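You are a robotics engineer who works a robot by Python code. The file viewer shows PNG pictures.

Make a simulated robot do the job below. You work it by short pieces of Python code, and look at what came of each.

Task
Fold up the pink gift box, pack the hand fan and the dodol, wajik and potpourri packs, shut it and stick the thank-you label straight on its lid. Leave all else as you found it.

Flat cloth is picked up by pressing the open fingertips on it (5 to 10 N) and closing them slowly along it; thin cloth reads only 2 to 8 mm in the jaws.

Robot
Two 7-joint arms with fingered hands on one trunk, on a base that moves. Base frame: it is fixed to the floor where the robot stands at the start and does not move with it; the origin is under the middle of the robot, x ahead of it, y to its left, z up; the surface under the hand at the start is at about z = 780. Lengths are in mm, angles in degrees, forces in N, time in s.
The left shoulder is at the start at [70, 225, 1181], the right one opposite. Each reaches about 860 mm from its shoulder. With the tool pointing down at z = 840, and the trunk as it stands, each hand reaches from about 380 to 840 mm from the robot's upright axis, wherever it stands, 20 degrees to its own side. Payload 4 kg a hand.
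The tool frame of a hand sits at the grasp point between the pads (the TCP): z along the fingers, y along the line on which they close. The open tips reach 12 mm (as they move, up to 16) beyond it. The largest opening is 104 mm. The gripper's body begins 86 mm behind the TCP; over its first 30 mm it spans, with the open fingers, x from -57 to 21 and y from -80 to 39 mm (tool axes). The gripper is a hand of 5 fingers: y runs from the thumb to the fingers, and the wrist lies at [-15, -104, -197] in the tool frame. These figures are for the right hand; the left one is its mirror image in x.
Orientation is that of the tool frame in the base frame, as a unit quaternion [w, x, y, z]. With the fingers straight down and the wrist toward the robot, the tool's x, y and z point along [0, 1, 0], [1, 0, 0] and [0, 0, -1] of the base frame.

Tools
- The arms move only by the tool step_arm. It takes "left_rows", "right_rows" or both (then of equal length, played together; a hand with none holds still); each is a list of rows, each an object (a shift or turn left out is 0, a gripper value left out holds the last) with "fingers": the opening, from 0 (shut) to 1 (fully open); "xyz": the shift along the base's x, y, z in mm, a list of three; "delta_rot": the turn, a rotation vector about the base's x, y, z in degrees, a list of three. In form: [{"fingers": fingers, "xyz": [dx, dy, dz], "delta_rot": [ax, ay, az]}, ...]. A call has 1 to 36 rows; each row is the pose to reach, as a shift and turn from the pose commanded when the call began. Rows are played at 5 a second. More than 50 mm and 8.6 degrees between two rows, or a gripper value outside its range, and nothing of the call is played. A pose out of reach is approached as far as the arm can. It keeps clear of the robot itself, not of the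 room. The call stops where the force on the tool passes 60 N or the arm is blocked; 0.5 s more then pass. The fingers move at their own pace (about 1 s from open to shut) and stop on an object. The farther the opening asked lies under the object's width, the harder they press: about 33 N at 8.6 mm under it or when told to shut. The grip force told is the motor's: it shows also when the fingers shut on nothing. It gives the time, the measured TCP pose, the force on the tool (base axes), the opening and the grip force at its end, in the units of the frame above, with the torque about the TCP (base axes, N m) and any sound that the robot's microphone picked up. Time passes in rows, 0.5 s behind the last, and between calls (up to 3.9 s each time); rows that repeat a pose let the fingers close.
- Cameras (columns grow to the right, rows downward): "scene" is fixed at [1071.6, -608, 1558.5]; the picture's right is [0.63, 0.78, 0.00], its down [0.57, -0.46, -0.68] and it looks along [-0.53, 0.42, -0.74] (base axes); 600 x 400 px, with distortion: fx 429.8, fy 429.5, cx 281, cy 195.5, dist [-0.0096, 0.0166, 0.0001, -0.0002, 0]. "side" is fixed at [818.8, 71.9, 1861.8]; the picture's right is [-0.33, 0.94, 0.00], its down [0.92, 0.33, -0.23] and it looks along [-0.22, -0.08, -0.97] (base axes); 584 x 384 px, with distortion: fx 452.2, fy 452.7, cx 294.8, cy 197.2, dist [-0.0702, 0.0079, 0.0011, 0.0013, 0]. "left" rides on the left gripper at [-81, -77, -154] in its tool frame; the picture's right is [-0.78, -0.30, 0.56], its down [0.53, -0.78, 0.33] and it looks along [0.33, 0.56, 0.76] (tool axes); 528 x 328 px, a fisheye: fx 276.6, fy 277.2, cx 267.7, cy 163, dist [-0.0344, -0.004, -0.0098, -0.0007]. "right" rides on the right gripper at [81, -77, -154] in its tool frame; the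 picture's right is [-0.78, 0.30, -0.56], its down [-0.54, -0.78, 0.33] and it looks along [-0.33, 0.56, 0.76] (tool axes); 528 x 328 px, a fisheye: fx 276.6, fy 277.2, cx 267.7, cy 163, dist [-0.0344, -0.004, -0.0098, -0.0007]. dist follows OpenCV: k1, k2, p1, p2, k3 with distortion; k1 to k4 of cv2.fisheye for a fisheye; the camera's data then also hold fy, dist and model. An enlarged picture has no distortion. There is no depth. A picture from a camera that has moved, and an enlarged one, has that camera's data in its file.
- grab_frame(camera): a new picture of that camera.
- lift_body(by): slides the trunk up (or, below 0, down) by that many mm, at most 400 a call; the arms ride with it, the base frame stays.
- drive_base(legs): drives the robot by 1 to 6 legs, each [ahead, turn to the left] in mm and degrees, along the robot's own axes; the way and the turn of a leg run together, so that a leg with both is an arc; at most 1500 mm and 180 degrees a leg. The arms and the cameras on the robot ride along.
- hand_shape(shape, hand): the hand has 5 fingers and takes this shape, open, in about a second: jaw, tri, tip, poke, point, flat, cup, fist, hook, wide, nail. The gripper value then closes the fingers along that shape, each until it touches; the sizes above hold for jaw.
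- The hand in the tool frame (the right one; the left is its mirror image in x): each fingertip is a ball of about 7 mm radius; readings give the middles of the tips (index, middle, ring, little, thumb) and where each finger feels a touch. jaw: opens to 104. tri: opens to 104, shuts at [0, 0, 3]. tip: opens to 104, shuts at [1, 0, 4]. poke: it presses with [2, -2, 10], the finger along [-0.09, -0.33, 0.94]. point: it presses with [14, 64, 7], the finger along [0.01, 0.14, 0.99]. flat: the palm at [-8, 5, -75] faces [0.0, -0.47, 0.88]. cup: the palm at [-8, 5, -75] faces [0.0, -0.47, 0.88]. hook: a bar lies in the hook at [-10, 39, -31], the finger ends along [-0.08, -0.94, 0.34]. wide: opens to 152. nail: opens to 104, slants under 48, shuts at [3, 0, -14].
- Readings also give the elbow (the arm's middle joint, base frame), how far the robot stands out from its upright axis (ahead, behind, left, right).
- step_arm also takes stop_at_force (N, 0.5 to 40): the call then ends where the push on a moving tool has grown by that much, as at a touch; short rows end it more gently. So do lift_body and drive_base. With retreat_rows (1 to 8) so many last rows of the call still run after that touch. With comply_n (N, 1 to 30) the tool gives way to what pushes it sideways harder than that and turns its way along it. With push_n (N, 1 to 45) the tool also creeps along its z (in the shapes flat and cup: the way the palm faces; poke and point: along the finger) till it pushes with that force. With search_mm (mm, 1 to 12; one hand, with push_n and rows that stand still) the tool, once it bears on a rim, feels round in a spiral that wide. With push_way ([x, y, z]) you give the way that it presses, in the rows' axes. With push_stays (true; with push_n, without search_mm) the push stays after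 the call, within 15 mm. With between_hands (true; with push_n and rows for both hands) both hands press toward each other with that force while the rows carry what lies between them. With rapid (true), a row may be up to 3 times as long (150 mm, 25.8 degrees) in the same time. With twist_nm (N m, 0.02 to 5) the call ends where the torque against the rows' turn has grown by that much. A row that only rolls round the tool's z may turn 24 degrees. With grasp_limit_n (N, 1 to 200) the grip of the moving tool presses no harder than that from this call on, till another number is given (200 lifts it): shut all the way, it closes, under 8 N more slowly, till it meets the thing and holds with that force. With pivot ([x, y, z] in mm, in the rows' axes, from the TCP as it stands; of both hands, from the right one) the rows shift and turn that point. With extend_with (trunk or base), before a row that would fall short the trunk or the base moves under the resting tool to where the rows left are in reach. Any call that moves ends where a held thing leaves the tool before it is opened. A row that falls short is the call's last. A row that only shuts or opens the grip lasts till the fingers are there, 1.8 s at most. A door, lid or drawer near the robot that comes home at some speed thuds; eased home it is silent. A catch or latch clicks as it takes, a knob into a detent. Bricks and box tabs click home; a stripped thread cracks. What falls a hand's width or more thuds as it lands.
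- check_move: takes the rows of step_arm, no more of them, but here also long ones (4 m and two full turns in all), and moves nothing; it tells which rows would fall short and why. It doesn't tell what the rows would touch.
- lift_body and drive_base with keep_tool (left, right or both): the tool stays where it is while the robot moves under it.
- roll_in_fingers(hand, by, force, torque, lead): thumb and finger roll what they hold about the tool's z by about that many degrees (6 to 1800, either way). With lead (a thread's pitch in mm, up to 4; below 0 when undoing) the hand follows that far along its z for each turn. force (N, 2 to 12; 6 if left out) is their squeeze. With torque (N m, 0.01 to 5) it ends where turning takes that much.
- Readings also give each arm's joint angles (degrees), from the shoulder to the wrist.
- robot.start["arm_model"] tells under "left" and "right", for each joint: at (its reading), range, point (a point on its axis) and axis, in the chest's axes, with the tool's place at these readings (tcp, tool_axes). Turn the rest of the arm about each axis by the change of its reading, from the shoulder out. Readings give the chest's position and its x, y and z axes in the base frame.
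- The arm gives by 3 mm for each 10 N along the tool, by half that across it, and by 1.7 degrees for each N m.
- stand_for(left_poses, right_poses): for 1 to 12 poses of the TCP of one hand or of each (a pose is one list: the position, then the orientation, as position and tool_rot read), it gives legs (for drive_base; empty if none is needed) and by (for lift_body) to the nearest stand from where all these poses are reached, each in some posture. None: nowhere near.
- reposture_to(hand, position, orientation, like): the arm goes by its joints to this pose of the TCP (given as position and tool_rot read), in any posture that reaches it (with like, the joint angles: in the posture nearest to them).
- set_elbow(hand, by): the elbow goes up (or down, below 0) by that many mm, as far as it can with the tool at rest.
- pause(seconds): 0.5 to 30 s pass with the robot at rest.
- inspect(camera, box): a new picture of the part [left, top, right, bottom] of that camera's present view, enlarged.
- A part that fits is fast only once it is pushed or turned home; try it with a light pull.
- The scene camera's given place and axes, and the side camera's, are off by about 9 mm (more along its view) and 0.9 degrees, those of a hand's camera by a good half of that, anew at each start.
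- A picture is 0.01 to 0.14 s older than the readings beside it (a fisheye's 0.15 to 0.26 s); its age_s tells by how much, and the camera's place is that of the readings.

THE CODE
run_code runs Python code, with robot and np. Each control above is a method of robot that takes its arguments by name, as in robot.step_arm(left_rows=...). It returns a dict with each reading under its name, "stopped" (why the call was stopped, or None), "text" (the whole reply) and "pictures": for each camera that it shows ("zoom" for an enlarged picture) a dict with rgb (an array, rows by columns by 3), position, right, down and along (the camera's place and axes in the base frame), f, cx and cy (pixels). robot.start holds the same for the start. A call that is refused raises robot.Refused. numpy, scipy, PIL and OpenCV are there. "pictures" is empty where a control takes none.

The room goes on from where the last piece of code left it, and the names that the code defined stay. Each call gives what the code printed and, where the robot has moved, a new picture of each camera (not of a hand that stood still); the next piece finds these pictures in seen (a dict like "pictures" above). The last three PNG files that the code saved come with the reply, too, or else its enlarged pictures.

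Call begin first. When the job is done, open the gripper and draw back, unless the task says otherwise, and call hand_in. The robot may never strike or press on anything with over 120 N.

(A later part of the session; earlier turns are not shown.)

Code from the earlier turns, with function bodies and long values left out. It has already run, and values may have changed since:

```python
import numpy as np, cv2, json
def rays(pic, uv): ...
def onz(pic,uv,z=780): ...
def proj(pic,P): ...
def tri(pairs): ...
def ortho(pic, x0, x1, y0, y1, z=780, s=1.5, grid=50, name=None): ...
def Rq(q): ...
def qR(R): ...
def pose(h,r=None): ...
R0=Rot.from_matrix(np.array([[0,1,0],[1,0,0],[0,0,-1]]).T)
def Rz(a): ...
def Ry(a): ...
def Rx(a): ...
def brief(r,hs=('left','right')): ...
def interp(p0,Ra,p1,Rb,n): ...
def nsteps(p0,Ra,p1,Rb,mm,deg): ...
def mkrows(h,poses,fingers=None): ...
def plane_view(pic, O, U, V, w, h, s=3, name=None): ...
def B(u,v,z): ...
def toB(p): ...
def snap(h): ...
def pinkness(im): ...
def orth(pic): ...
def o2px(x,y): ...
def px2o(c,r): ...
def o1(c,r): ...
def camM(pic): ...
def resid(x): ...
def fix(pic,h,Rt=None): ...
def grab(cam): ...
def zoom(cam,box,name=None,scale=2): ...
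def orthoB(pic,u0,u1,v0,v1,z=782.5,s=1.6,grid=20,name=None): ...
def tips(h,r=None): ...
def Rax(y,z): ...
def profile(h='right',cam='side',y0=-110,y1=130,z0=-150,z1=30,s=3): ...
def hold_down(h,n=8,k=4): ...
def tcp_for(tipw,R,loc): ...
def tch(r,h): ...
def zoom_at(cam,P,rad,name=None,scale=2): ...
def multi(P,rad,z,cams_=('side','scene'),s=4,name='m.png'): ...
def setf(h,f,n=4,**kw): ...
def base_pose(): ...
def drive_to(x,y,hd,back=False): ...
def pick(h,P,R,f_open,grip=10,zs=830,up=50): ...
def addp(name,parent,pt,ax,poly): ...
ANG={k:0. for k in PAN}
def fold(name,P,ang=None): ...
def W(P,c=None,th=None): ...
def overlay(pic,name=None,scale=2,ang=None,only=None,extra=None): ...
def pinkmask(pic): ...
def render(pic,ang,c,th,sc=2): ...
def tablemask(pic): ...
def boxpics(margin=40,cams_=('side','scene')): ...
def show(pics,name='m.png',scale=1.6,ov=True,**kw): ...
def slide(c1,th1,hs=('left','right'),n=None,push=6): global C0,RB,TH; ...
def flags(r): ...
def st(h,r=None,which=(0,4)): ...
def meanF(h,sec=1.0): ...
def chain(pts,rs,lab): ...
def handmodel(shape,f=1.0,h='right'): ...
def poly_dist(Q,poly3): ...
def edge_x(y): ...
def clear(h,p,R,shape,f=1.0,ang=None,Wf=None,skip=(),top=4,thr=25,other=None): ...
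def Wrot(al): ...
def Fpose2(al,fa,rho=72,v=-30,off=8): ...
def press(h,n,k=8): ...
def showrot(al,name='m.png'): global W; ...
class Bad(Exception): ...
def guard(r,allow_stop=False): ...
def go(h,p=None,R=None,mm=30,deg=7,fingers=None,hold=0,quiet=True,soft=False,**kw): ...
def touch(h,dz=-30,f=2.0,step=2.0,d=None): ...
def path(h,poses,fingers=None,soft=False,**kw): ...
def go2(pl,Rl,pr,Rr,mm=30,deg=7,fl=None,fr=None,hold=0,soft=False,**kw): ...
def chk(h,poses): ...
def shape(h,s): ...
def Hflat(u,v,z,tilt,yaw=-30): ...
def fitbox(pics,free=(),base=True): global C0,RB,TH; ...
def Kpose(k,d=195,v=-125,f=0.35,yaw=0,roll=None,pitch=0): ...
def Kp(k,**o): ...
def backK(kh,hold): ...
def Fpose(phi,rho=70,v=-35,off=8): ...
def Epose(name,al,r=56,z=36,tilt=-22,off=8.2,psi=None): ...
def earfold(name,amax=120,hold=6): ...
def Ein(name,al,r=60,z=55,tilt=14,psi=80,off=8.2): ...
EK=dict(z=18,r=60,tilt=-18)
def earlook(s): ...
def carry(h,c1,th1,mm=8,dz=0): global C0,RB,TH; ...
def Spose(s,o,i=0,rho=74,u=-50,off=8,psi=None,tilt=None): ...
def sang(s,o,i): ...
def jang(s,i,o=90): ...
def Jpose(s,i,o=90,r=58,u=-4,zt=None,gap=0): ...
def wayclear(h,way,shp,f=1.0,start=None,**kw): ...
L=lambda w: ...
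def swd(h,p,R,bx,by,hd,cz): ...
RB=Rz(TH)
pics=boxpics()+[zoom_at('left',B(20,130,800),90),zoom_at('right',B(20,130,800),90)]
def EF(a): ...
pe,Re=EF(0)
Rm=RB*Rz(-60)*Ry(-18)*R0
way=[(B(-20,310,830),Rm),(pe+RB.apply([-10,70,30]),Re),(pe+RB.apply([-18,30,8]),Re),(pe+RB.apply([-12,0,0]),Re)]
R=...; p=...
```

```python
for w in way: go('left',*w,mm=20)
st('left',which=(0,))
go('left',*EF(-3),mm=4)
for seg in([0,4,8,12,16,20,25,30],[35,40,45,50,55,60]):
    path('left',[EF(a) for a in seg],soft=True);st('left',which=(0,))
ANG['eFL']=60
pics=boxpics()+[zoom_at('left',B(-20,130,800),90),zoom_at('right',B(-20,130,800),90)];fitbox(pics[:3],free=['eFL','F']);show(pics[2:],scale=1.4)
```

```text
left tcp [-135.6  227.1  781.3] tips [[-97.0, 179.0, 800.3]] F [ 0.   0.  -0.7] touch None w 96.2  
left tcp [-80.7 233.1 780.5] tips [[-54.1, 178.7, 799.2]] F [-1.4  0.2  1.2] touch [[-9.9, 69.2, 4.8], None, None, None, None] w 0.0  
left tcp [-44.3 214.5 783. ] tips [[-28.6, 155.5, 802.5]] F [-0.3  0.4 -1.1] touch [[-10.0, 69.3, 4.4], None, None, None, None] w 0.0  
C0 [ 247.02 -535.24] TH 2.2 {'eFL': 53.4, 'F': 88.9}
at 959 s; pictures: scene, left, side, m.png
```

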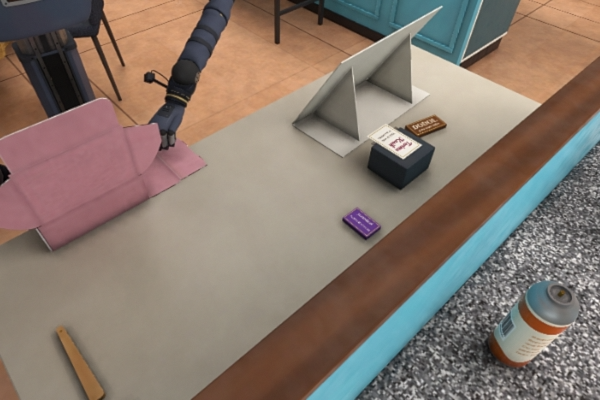

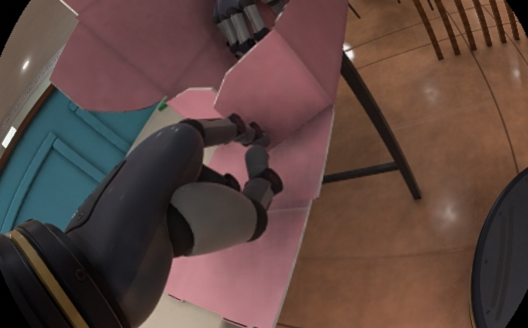

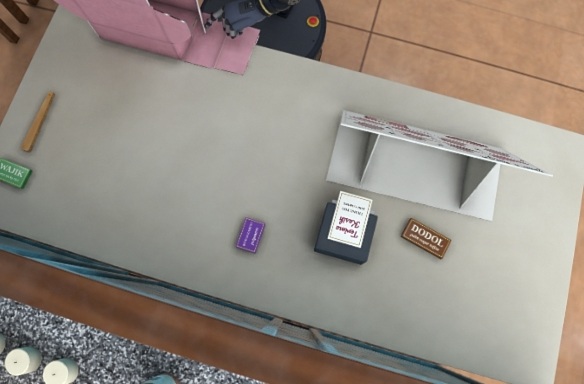

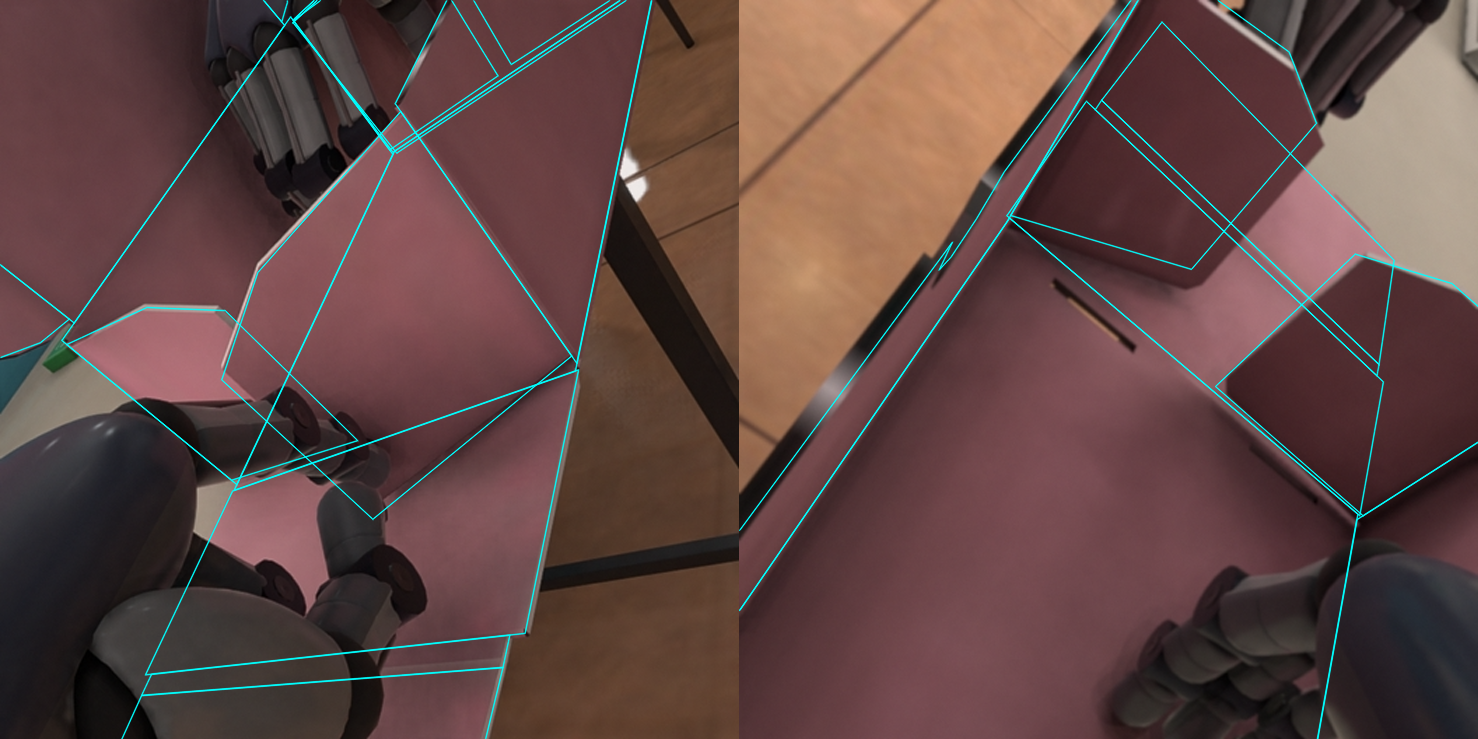

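```python
ANG['F']=90
for seg in([65,70,75,80,85,90],[95,100,105,110,114,117]):
    path('left',[EF(a) for a in seg],soft=True);st('left',which=(0,))
print(meanF('left',5))
path('left',[EF(a) for a in(110,102,94,86,78,72)],soft=True);st('left',which=(0,))
p,R=pose('left');go('left',p+RB.apply([5,70,40]),R,mm=15)
ANG['eFL']=89
pics=boxpics()+[zoom_at('left',B(0,130,800),90),zoom_at('right',B(0,130,800),90)];fitbox(pics[:3],free=[]);show(pics[2:],scale=1.4)
```

```text
left tcp [-19.2 192.  782.7] tips [[-17.2, 131.6, 801.3]] F [ 0.   0.9 -0.8] touch [[-19.0, 68.8, 7.0], None, None, None, None] w 95.8  
left tcp [ -9.2 159.7 781.2] tips [[-18.2, 98.9, 800.5]] F [-0.2  0.3  0.2] touch [[-19.7, 69.3, 4.8], None, None, None, None] w 0.1  
[ 0.36  0.51 -0.08]
left tcp [-33.6 209.6 779.9] tips [[-24.3, 149.7, 799.0]] F [ 0.4 -0.1  0.2] touch None w 0.1  
C0 [ 247.98 -533.56] TH 2.2 {}
at 971 s; pictures: scene, left, side, m.png
```

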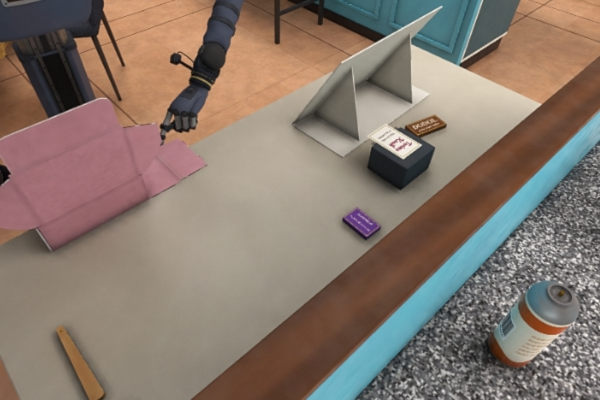

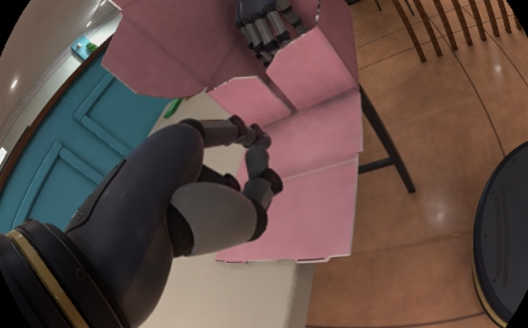

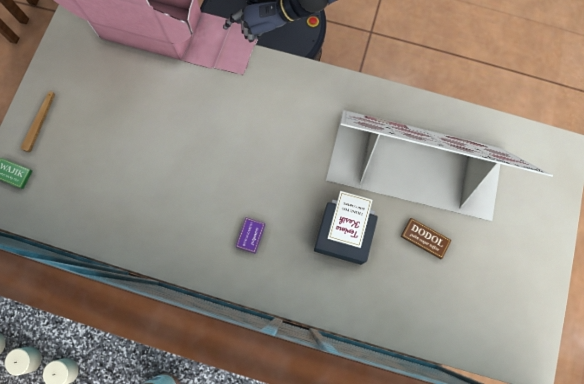

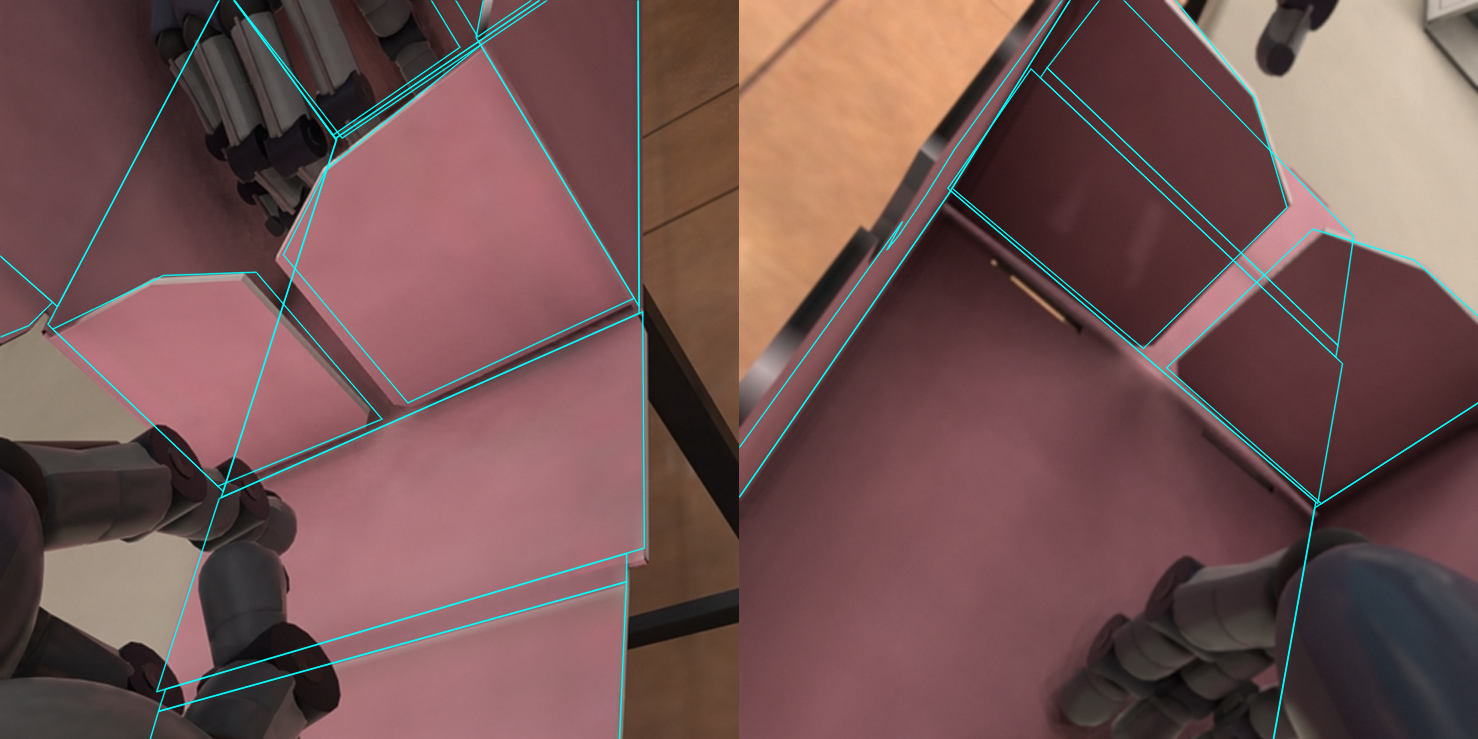

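```python
C0=np.array([247.6,-534.5,0.])
p0,Ra=Spose(1,-2,0,rho=73,u=-54)
print(toB(p0),clear('left',p0,Ra,'nail',0.44,top=6))
way=[(p0+RB.apply([0,35,80]),Ra),(p0+RB.apply([0,30,0]),Ra),(p0,Ra)]
wayclear('left',way,'nail',0.44)
seq=[(-2,0),(5,0),(15,2),(30,5),(45,7),(60,10),(75,12),(90,13),(90,30),(90,50),(90,68)]
for o,i in seq:
    p,R=Spose(1,o,i,rho=np.interp(o,[0,90],[73,69]),u=np.interp(o,[0,40],[-54,-50]));print(o,i,clear('left',p,R,'nail',0.44,ang=sang(1,o,i),skip=('thT',),top=3,other=('right',*pose('right'),'jaw',0.7)),swd('left',p,R,-193,-415,-4.7,1230))
print(chk('left',way+[Spose(1,o,i) for o,i in seq]))
```

```text
[-41.4 253.3 772. ] [(4, 'iL', 'thT'), (14, 'table', 'ixT'), (20, 'sL', 'ixT')]
  [-41.4 288.3 852. ] (40, 'iL', 'thT')
  [-41.4 283.3 772. ] (8, 'iL', 'ixT')
  [-41.4 253.3 772. ] (4, 'iL', 'thT')
-2 0 [(0, 'iL', 'th2'), (14, 'table', 'ixT'), (22, 'sL', 'ixT')] 428
5 0 [(0, 'iL', 'th2'), (22, 'table', 'th2')] 411
15 2 [(1, 'iL', 'th2')] 384
30 5 [(2, 'iL', 'th2')] 352
45 7 [(4, 'iL', 'th2')] 335
60 10 [(5, 'iL', 'th2')] 332
75 12 [(6, 'iL', 'th2')] 340
90 13 [(7, 'iL', 'th2')] 352
90 30 [(7, 'iL', 'th2')] 358
90 50 [(5, 'iL', 'th2')] 369
90 68 [(3, 'iL', 'th2')] 383
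every row is in reach
at 971 s; pictures: scene, side
```

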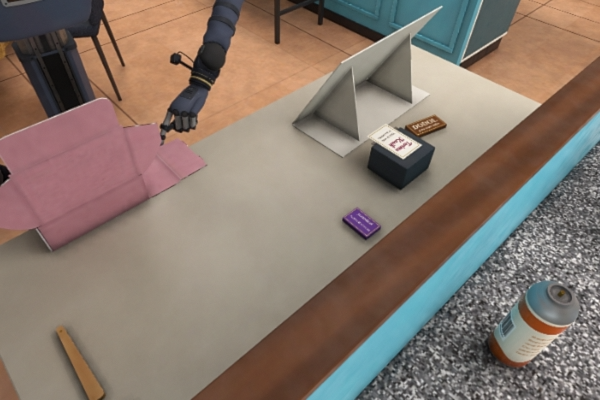

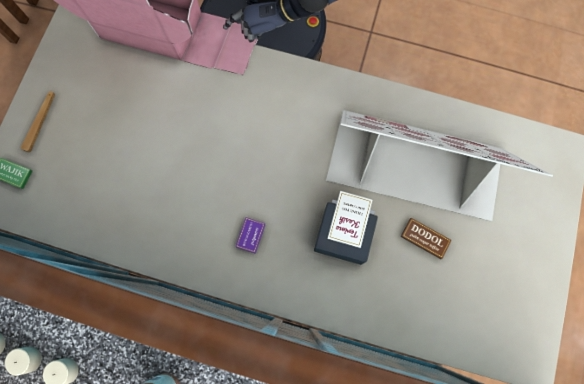

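```python
go('left',way[0][0]+[0,0,30],Ra,mm=20);shape('left','nail');setf('left',0.44,4)
for w in way[:2]: go('left',*w,mm=15)
st('left')
go('left',*way[2],mm=5,soft=True);st('left')
z1=zoom_at('left',B(-45,280,785),70);z2=zoom_at('side',B(-45,260,785),100);show([z1,z2],ov=False,scale=1.3)
```

```text
left tcp [-40.8 283.6 769.5] tips [[-35.7, 264.4, 796.9], [-53.2, 314.8, 766.5]] F [-0.8 -0.9 -0.2] touch None w 44.2  
left tcp [-42.1 252.9 771.7] tips [[-36.9, 233.8, 799.2], [-54.4, 284.0, 768.6]] F [ 0.1  0.3 -0.1] touch None w 44.2
at 980 s; pictures: scene, left, side, m.png
```

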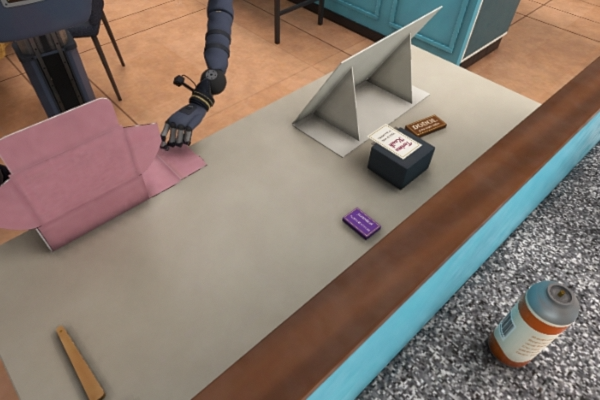

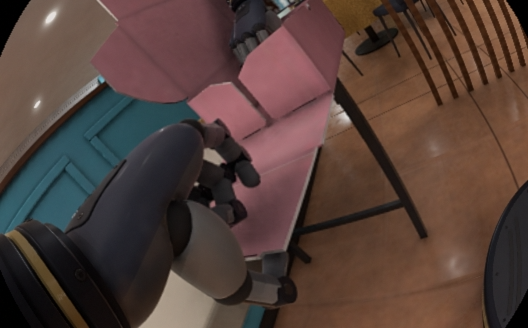

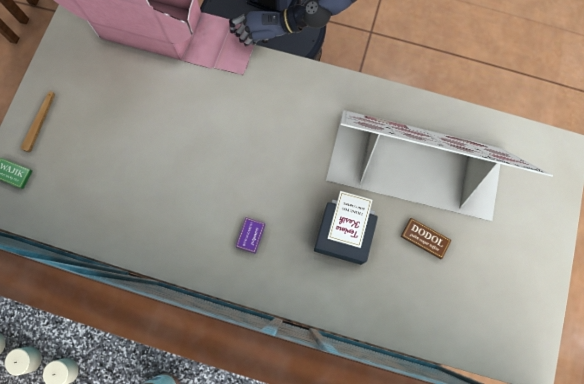

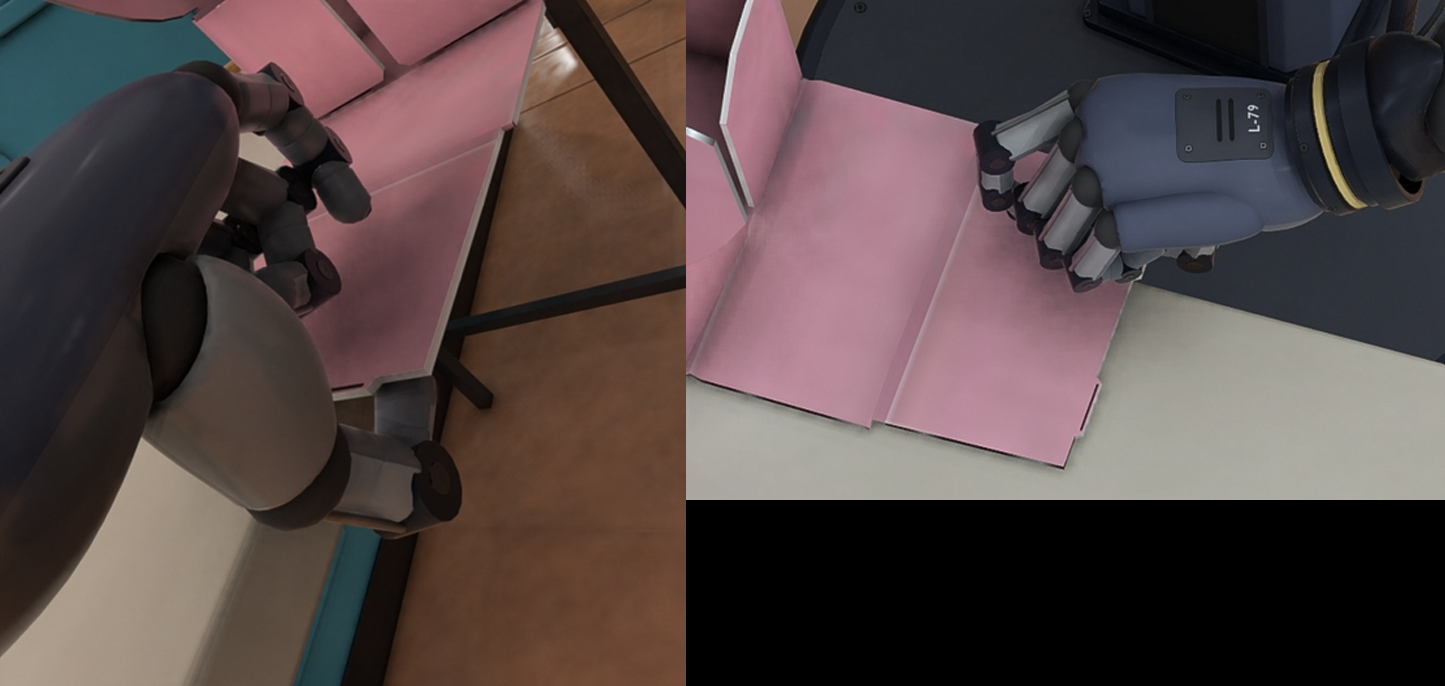

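```python
def SL(o,i=None):
    if i is None: i=np.interp(o,[0,5,15,30,60,90],[0,0,2,5,10,13])
    return Spose(1,o,i,rho=np.interp(o,[0,90],[73,69]),u=np.interp(o,[0,40],[-54,-50]))
for seg in([0,2,4,6,8,10,13,16,19,22],[25,28,31,34,37,40,43,46]):
    path('left',[SL(o) for o in seg],soft=True);st('left')
ANG.update(sang(1,46,7.7))
pics=boxpics();fitbox(pics,free=['oL','sL'],base=False);show(pics+[zoom_at('left',B(-20,220,860),110)],scale=1.0)
```

```text
left tcp [-42.3 243.  837.4] tips [[-38.1, 218.9, 860.9], [-50.8, 276.0, 841.3]] F [ 0.2  0.9 -1.2] touch [None, None, None, None, [-2.2, -25.1, -18.7]] w 45.4  
left tcp [-45.5 199.2 890.1] tips [[-44.0, 170.1, 907.5], [-50.6, 231.6, 900.8]] F [0.2 1.1 0.2] touch [None, None, None, None, [-2.1, -26.1, -16.9]] w 45.7  
C0 [ 247.6 -534.5] TH 2.2 {'oL': 43.5, 'sL': 12.2}
at 985 s; pictures: scene, left, side, m.png
```

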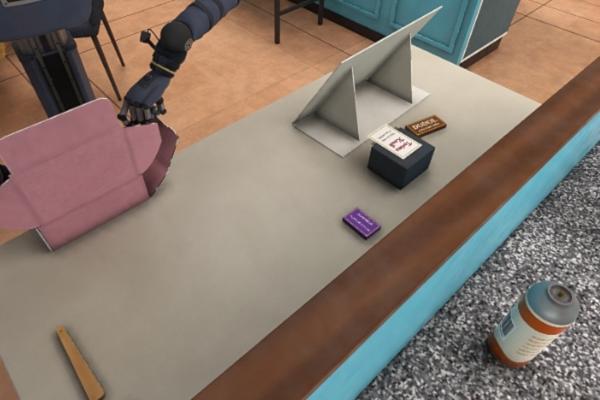

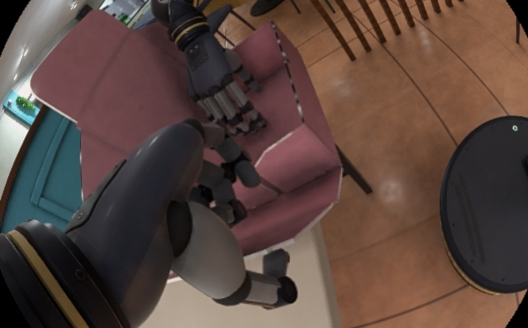

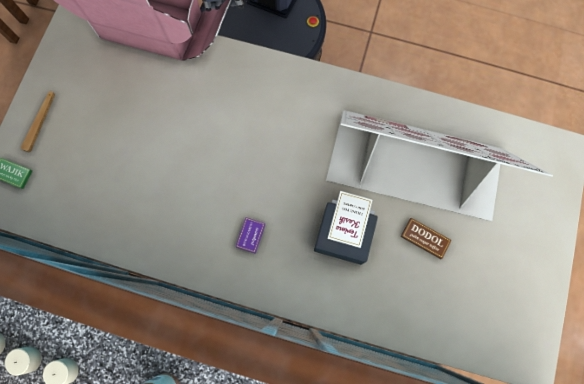

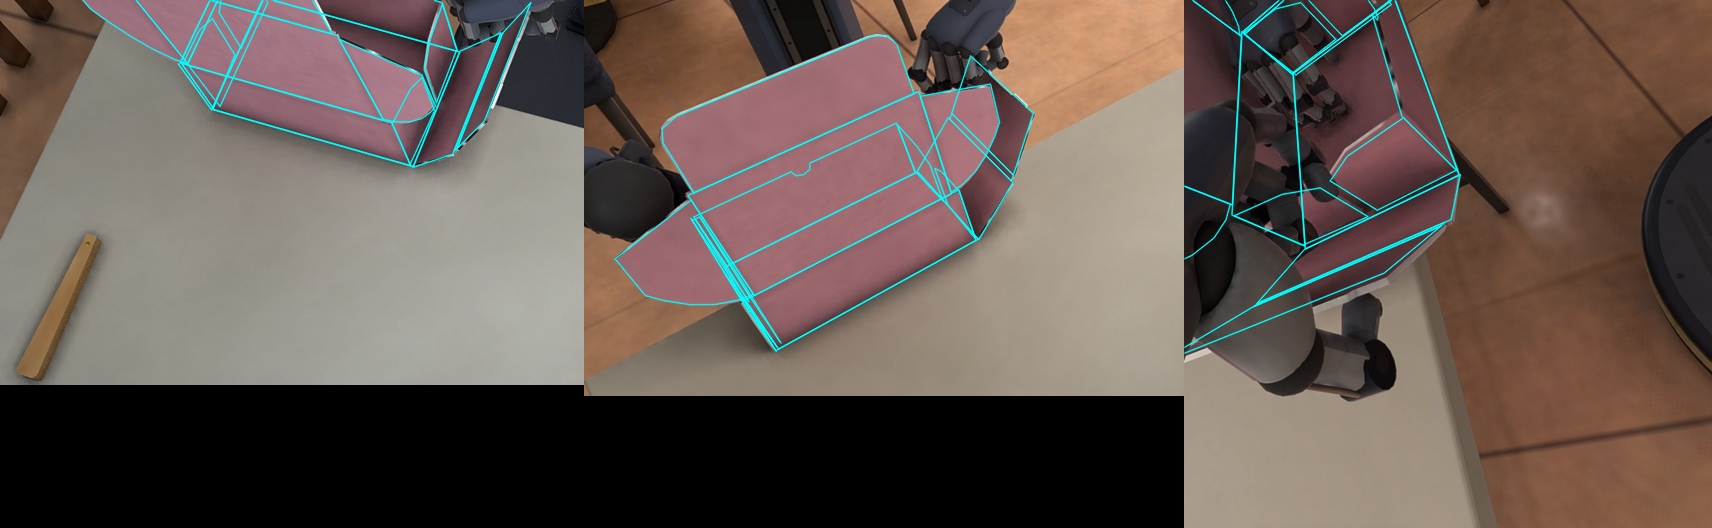

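```python
for seg in([49,52,55,58,61,64,67,70],[73,76,79,82,85,88,90]):
    path('left',[SL(o) for o in seg],soft=True);st('left')
path('left',[SL(90,i) for i in(16,20,24,28)],soft=True);st('left')
ANG.update(sang(1,90,28))
show(boxpics()[:1]+[zoom_at('left',B(-10,120,880),110),zoom_at('right',B(0,120,860),110)],scale=1.0)
```

```text
left tcp [-48.  140.  921.4] tips [[-46.9, 109.2, 935.5], [-51.8, 171.0, 936.2]] F [-0.3  0.8  0.2] touch [None, None, None, None, [-0.9, -24.6, -15.9]] w 45.6  
left tcp [-45.2  81.5 929.9] tips [[-44.2, 51.6, 945.9], [-49.2, 113.3, 942.6]] F [ 0.5 -0.   0.2] touch [None, None, None, None, [-0.4, -24.4, -12.3]] w 45.6  
left tcp [-47.5  63.2 929. ] tips [[-46.6, 34.8, 947.3], [-51.4, 96.0, 939.1]] F [-0.   1.7  0.6] touch [None, None, None, None, [3.7, -25.6, -6.2]] w 45.6
at 990 s; pictures: scene, left, side, m.png
```

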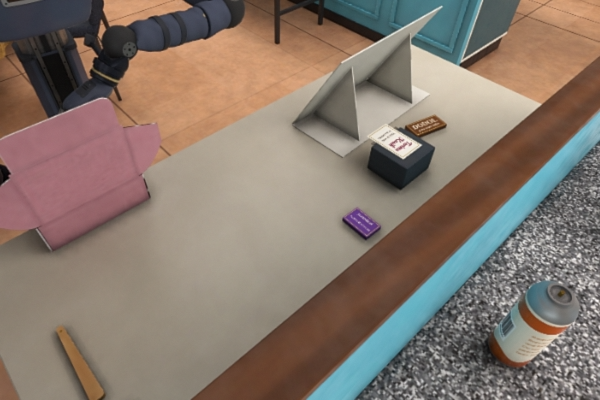

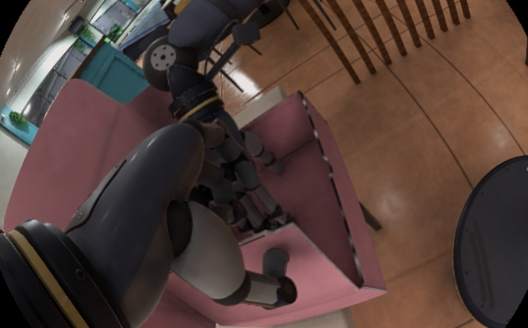

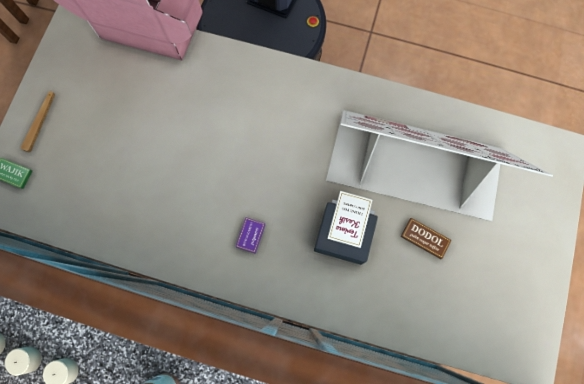

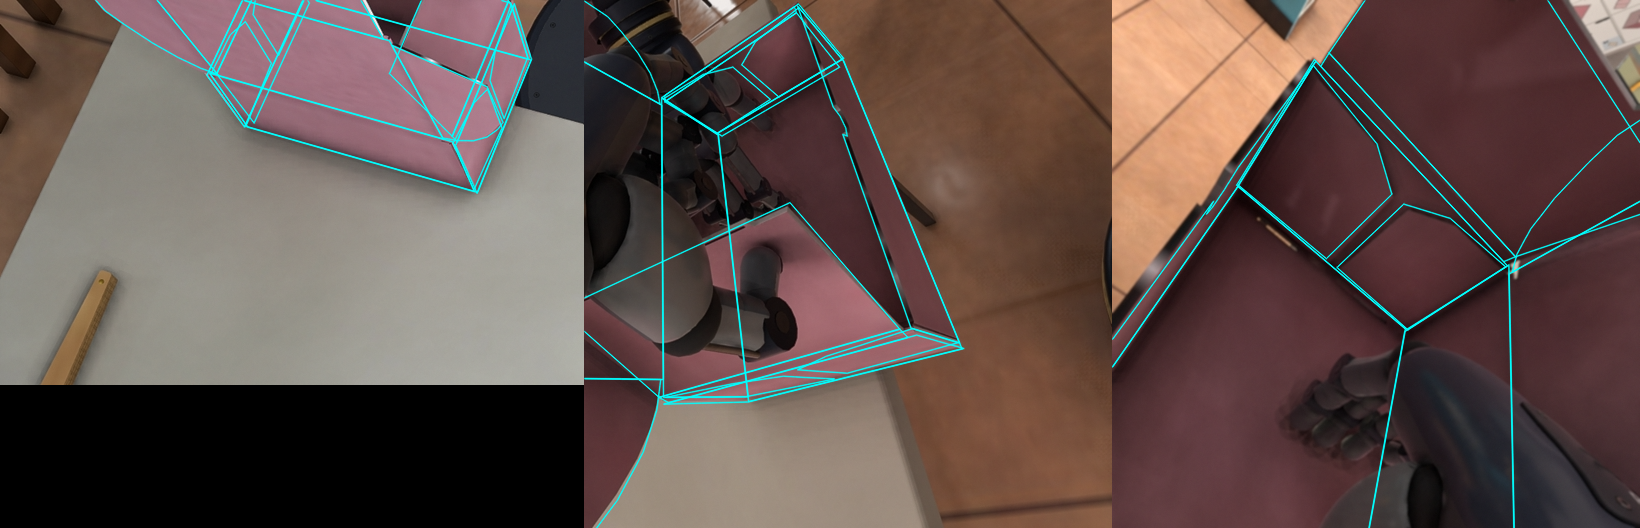

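```python
for seg in([32,36,40,44,48],[52,56,60,64,68]):
    path('left',[SL(90,i) for i in seg],soft=True);st('left')
print(meanF('left',20))
ANG.update(sang(1,90,68))
zl=zoom_at('left',B(-10,100,880),110)
path('left',[SL(90,i) for i in(60,52,44,36,28)],soft=True);st('left')
p,R=pose('left');go('left',p+RB.apply([0,25,22]),R,mm=6,soft=True);st('left')
p,R=pose('left');go('left',p+RB.apply([0,60,40]),R,mm=12,soft=True);st('left')
ANG.update(sang(1,70,45))
pics=boxpics()+[zoom_at('left',B(0,140,860),120)];fitbox(pics,free=['oL','sL'],base=False);show([zl,pics[0],pics[2]],scale=1.0)
```

```text
left tcp [-43.9  38.9 915.7] tips [[-43.3, 12.5, 937.0], [-48.0, 72.4, 922.2]] F [-1.2  2.6  1.2] touch [None, None, None, None, [2.7, -24.9, -5.8]] w 44.9  
left tcp [-48.3  20.6 898.2] tips [[-47.8, -5.6, 919.7], [-51.6, 54.5, 904.2]] F [-0.2  0.3  2.1] touch [None, None, None, None, [1.6, -26.0, -6.3]] w 45.9  
[0.15 0.26 1.05]
left tcp [-43.8  62.7 929.7] tips [[-42.9, 34.3, 948.1], [-47.1, 95.6, 939.5]] F [0.2 0.1 0. ] touch None w 45.9  
left tcp [-44.2  87.3 950.9] tips [[-43.3, 58.9, 969.3], [-47.6, 120.3, 960.7]] F [ 0.3  0.2 -1.1] touch None w 45.8  
left tcp [-44.3 147.6 990.5] tips [[-43.4, 119.1, 1008.9], [-47.7, 180.5, 1000.3]] F [-0.1 -1.  -0.2] touch None w 45.8  
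C0 [ 247.6 -534.5] TH 2.2 {'oL': 65.3, 'sL': 29.7}
at 1017 s; pictures: scene, left, side, m.png
```

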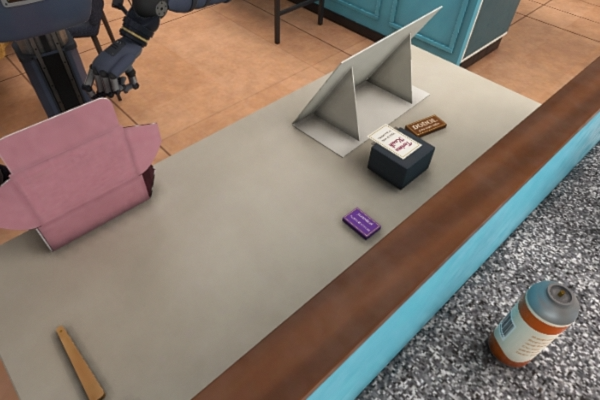

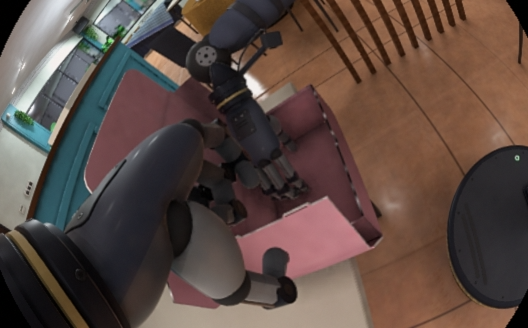

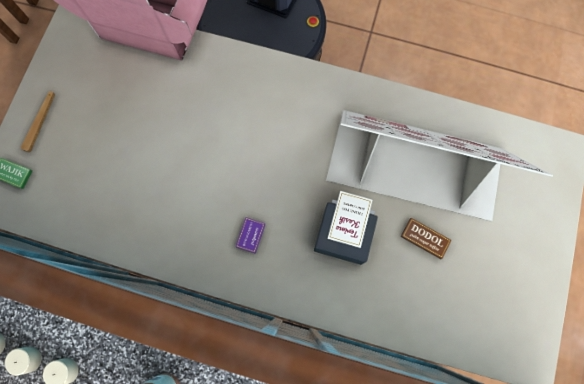

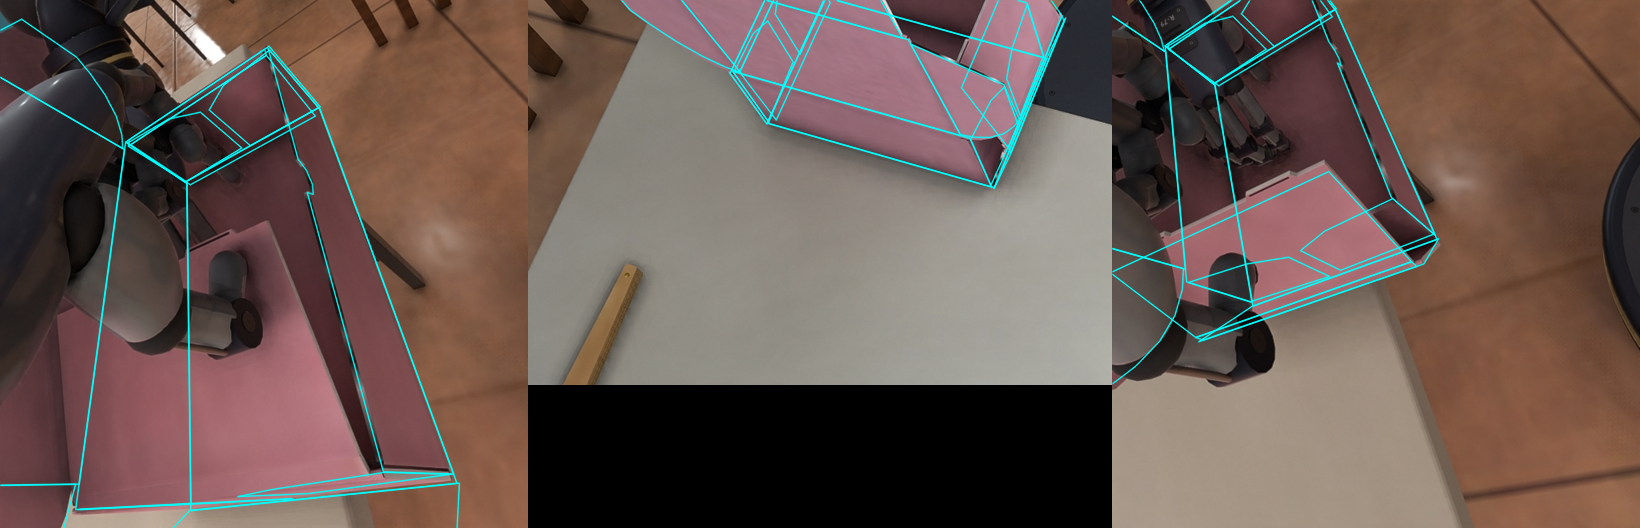

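```python
ANG.update(sang(1,67,48))
pj,Rj,fj=Jpose(1,70,gap=1)
way=[(pj+RB.apply([0,130,60]),Rj),(pj+RB.apply([0,95,32]),Rj)]
print(toB(pj),fj);wayclear('left',way,'jaw',fj)
oth=('right',*pose('right'),'jaw',0.7)
for i in[70,80,95,110,125,140,155,170,180]:
    p,R,f=Jpose(1,i);a=jang(1,i);print(i,round(f,2),clear('left',p,R,'jaw',f,ang=a,skip=('thT','ixT','miT','riT'),top=3,other=oth),clear('right',*pose('right'),'jaw',0.7,ang=a,top=6)[2:],swd('left',p,R,-193,-415,-4.7,1230))
print(chk('left',way+[Jpose(1,i)[:2] for i in(70,110,150,180)]))
```

```text
[ -4.  100.2 869.3] 0.7370698433112947
  [ -4.  230.2 929.3] (36, 'iL', 'miT')
  [ -4.  195.2 901.3] (25, 'iL', 'miT')
70 0.73 [(6, 'iL', 'ix2'), (7, 'oL', 'th2'), (8, 'eFL', 'th2')] [(7, 'lid', 'palm1'), (8, 'K', 'li0'), (11, 'iR', 'th2'), (13, 'sR', 'th0')] 456
80 0.71 [(6, 'iL', 'ix2'), (6, 'oL', 'th2'), (8, 'eFL', 'th2')] [(7, 'lid', 'palm1'), (8, 'K', 'li0'), (11, 'iR', 'th2'), (13, 'sR', 'th0')] 446
95 0.67 [(5, 'oL', 'th2'), (6, 'iL', 'ix2'), (7, 'eFL', 'th2')] [(7, 'lid', 'palm1'), (8, 'K', 'li0'), (11, 'iR', 'th2'), (13, 'sR', 'th0')] 436
110 0.61 [(4, 'oL', 'th2'), (6, 'eFL', 'th2'), (6, 'iL', 'ix2')] [(7, 'lid', 'palm1'), (8, 'K', 'li0'), (11, 'iR', 'th2'), (13, 'sR', 'th0')] 430
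125 0.54 [(4, 'oL', 'th2'), (6, 'eFL', 'th2'), (6, 'iL', 'ix2')] [(7, 'lid', 'palm1'), (8, 'K', 'li0'), (11, 'iR', 'th2'), (13, 'sR', 'th0')] 430
140 0.44 [(3, 'oL', 'th2'), (5, 'eFL', 'th2'), (6, 'iL', 'ix2')] [(7, 'lid', 'palm1'), (8, 'K', 'li0'), (11, 'iR', 'th2'), (13, 'sR', 'th0')] 431
155 0.33 [(3, 'oL', 'th2'), (5, 'eFL', 'th2'), (6, 'iL', 'ix2')] [(7, 'lid', 'palm1'), (8, 'K', 'li0'), (11, 'iR', 'th2'), (13, 'sR', 'th0')] 434
170 0.2 [(3, 'oL', 'th2'), (5, 'eFL', 'th2'), (5, 'iL', 'ix2')] [(7, 'lid', 'palm1'), (8, 'K', 'li0'), (11, 'iR', 'th2'), (13, 'sR', 'th0')] 436
180 0.1 [(3, 'oL', 'th2'), (4, 'iL', 'ix2'), (5, 'eFL', 'th2')] [(7, 'lid', 'palm1'), (8, 'K', 'li0'), (11, 'iR', 'th2'), (13, 'sR', 'th0')] 438
every row is in reach
at 1017 s; pictures: scene, side
```

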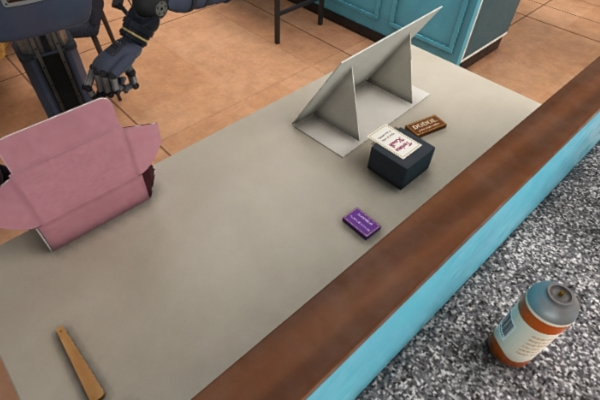

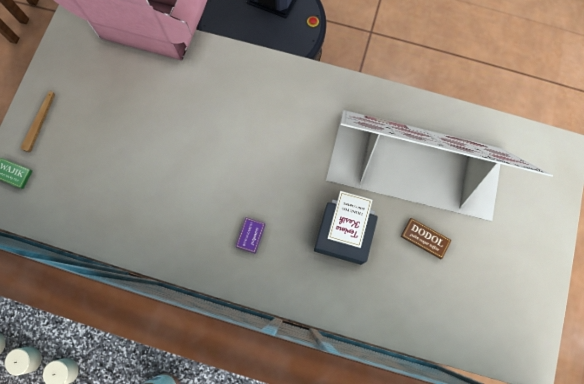

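```python
go('left',B(-20,240,985),RB*Rz(-88)*R0,mm=25);shape('left','jaw');setf('left',fj,3,grasp_limit_n=15)
for w in way: go('left',*w,mm=15,deg=6)
st('left')
go('left',pj+RB.apply([0,45,15]),Rj,mm=8,soft=True);st('left')
go('left',pj,Rj,mm=6,soft=True);st('left')
J=[Jpose(1,i) for i in range(76,113,4)]
path('left',[j[:2] for j in J],fingers=[j[2] for j in J],soft=True);st('left');st('right',which=())
ANG.update(jang(1,112))
show([zoom_at('left',B(-20,100,850),110),zoom_at('right',B(0,100,840),110),boxpics()[0]],scale=1.0)
```

```text
left tcp [ -5.2 195.1 902.5] tips [[-10.9, 158.3, 929.6], [-4.8, 227.1, 869.3]] F [-0.2  0.4  0.2] touch None w 76.8  
left tcp [ -4.2 144.6 883.7] tips [[-9.8, 107.9, 911.1], [-3.6, 176.2, 850.2]] F [ 0.   1.1 -0.1] touch [None, [7.6, 46.2, 11.1], None, None, None] w 76.8  
left tcp [ -2.7 102.  870.2] tips [[-8.3, 65.3, 897.6], [-2.1, 133.6, 836.7]] F [-0.7  0.3  1. ] touch [None, [10.8, 46.0, 11.2], None, None, None] w 77.2  
left tcp [ -2.9  93.  844.6] tips [[-8.8, 55.3, 852.7], [-3.3, 126.2, 830.8]] F [ 0.1 -0.4  2.9] touch [[-6.0, 33.4, 8.8], [12.7, 36.7, 10.8], None, None, None] w 60.8  
right tcp [ 14.9 -49.7 794.7] tips [] F [ 0.4 -0.7 19.4] touch [None, [-8.0, 43.9, 12.4], None, None, [4.6, -48.9, 10.6]] w 70.4
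at 1031 s; pictures: scene, left, side, m.png
```

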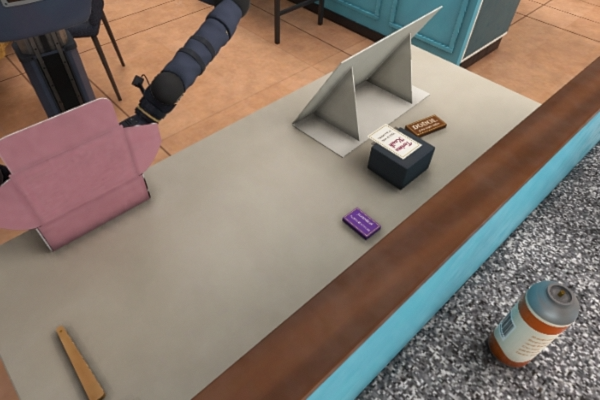

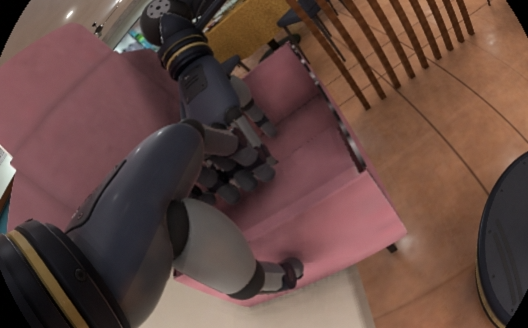

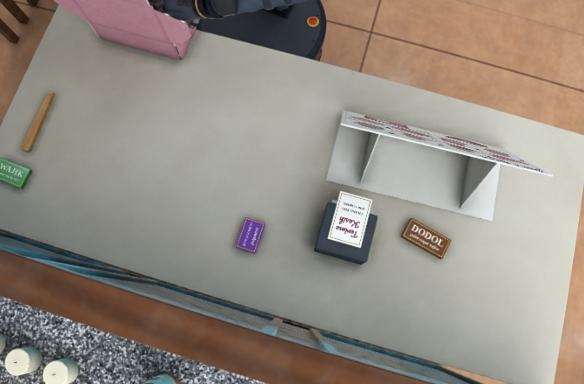

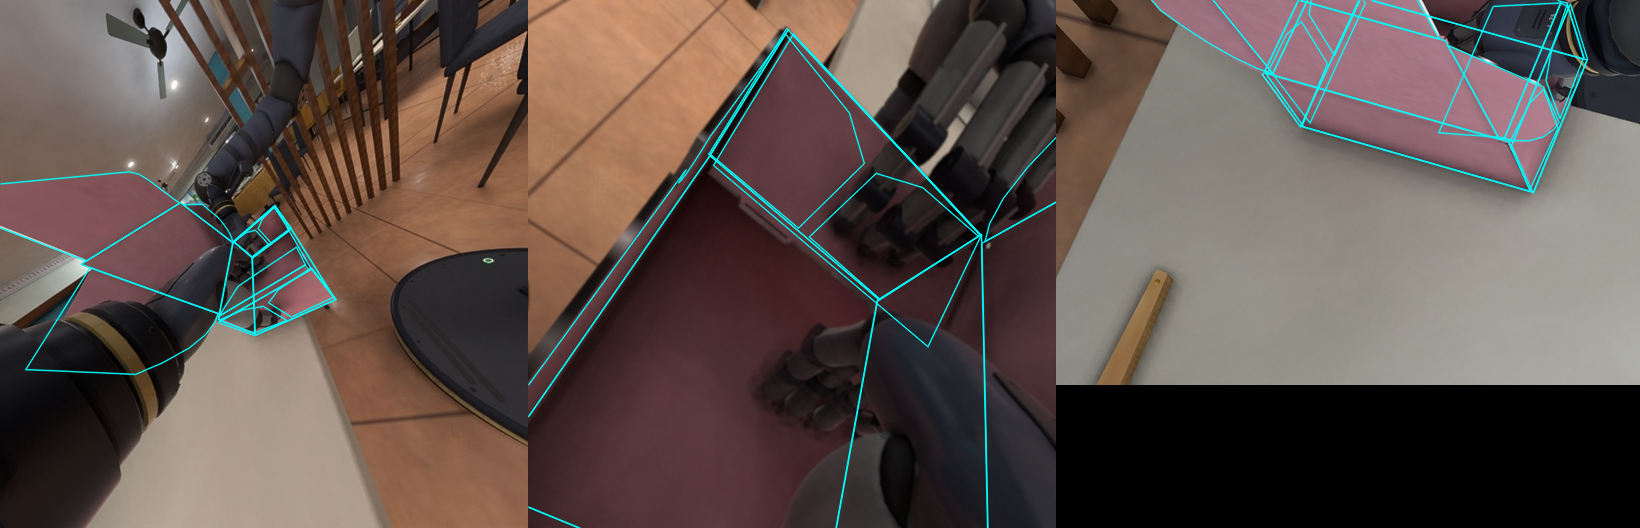

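```python
for seg in(range(116,139,4),range(140,163,4)):
    J=[Jpose(1,i) for i in seg]
    path('left',[j[:2] for j in J],fingers=[j[2] for j in J],soft=True);st('left')
st('right',which=())
ANG.update(jang(1,160))
zoom_at('right',B(0,100,800),80,'a.png');zoom_at('left',B(-40,115,830),70,'b.png')
```

```text
left tcp [ -5.7 100.3 829.9] tips [[-11.7, 68.3, 830.2], [-5.6, 126.0, 824.0]] F [ 1.4 -0.4  1.7] touch [[-6.1, 26.0, 8.0], [12.1, 27.6, 7.7], None, None, [0.1, -20.1, 2.8]] w 43.9  
left tcp [ -2.8 108.2 816.4] tips [[-8.5, 86.7, 813.2], [-3.8, 124.3, 816.5]] F [-0.3  3.2  1.8] touch [[-5.6, 15.3, 5.0], [11.0, 15.9, 5.2], None, None, [-0.9, -10.9, 0.5]] w 31.2  
right tcp [ 14.9 -49.3 794.6] tips [] F [-1.2 -0.3 18.9] touch [None, [-7.5, 43.3, 11.4], None, None, [3.8, -49.9, 12.1]] w 70.8
at 1035 s; pictures: scene, left, side, a.png, b.png
```

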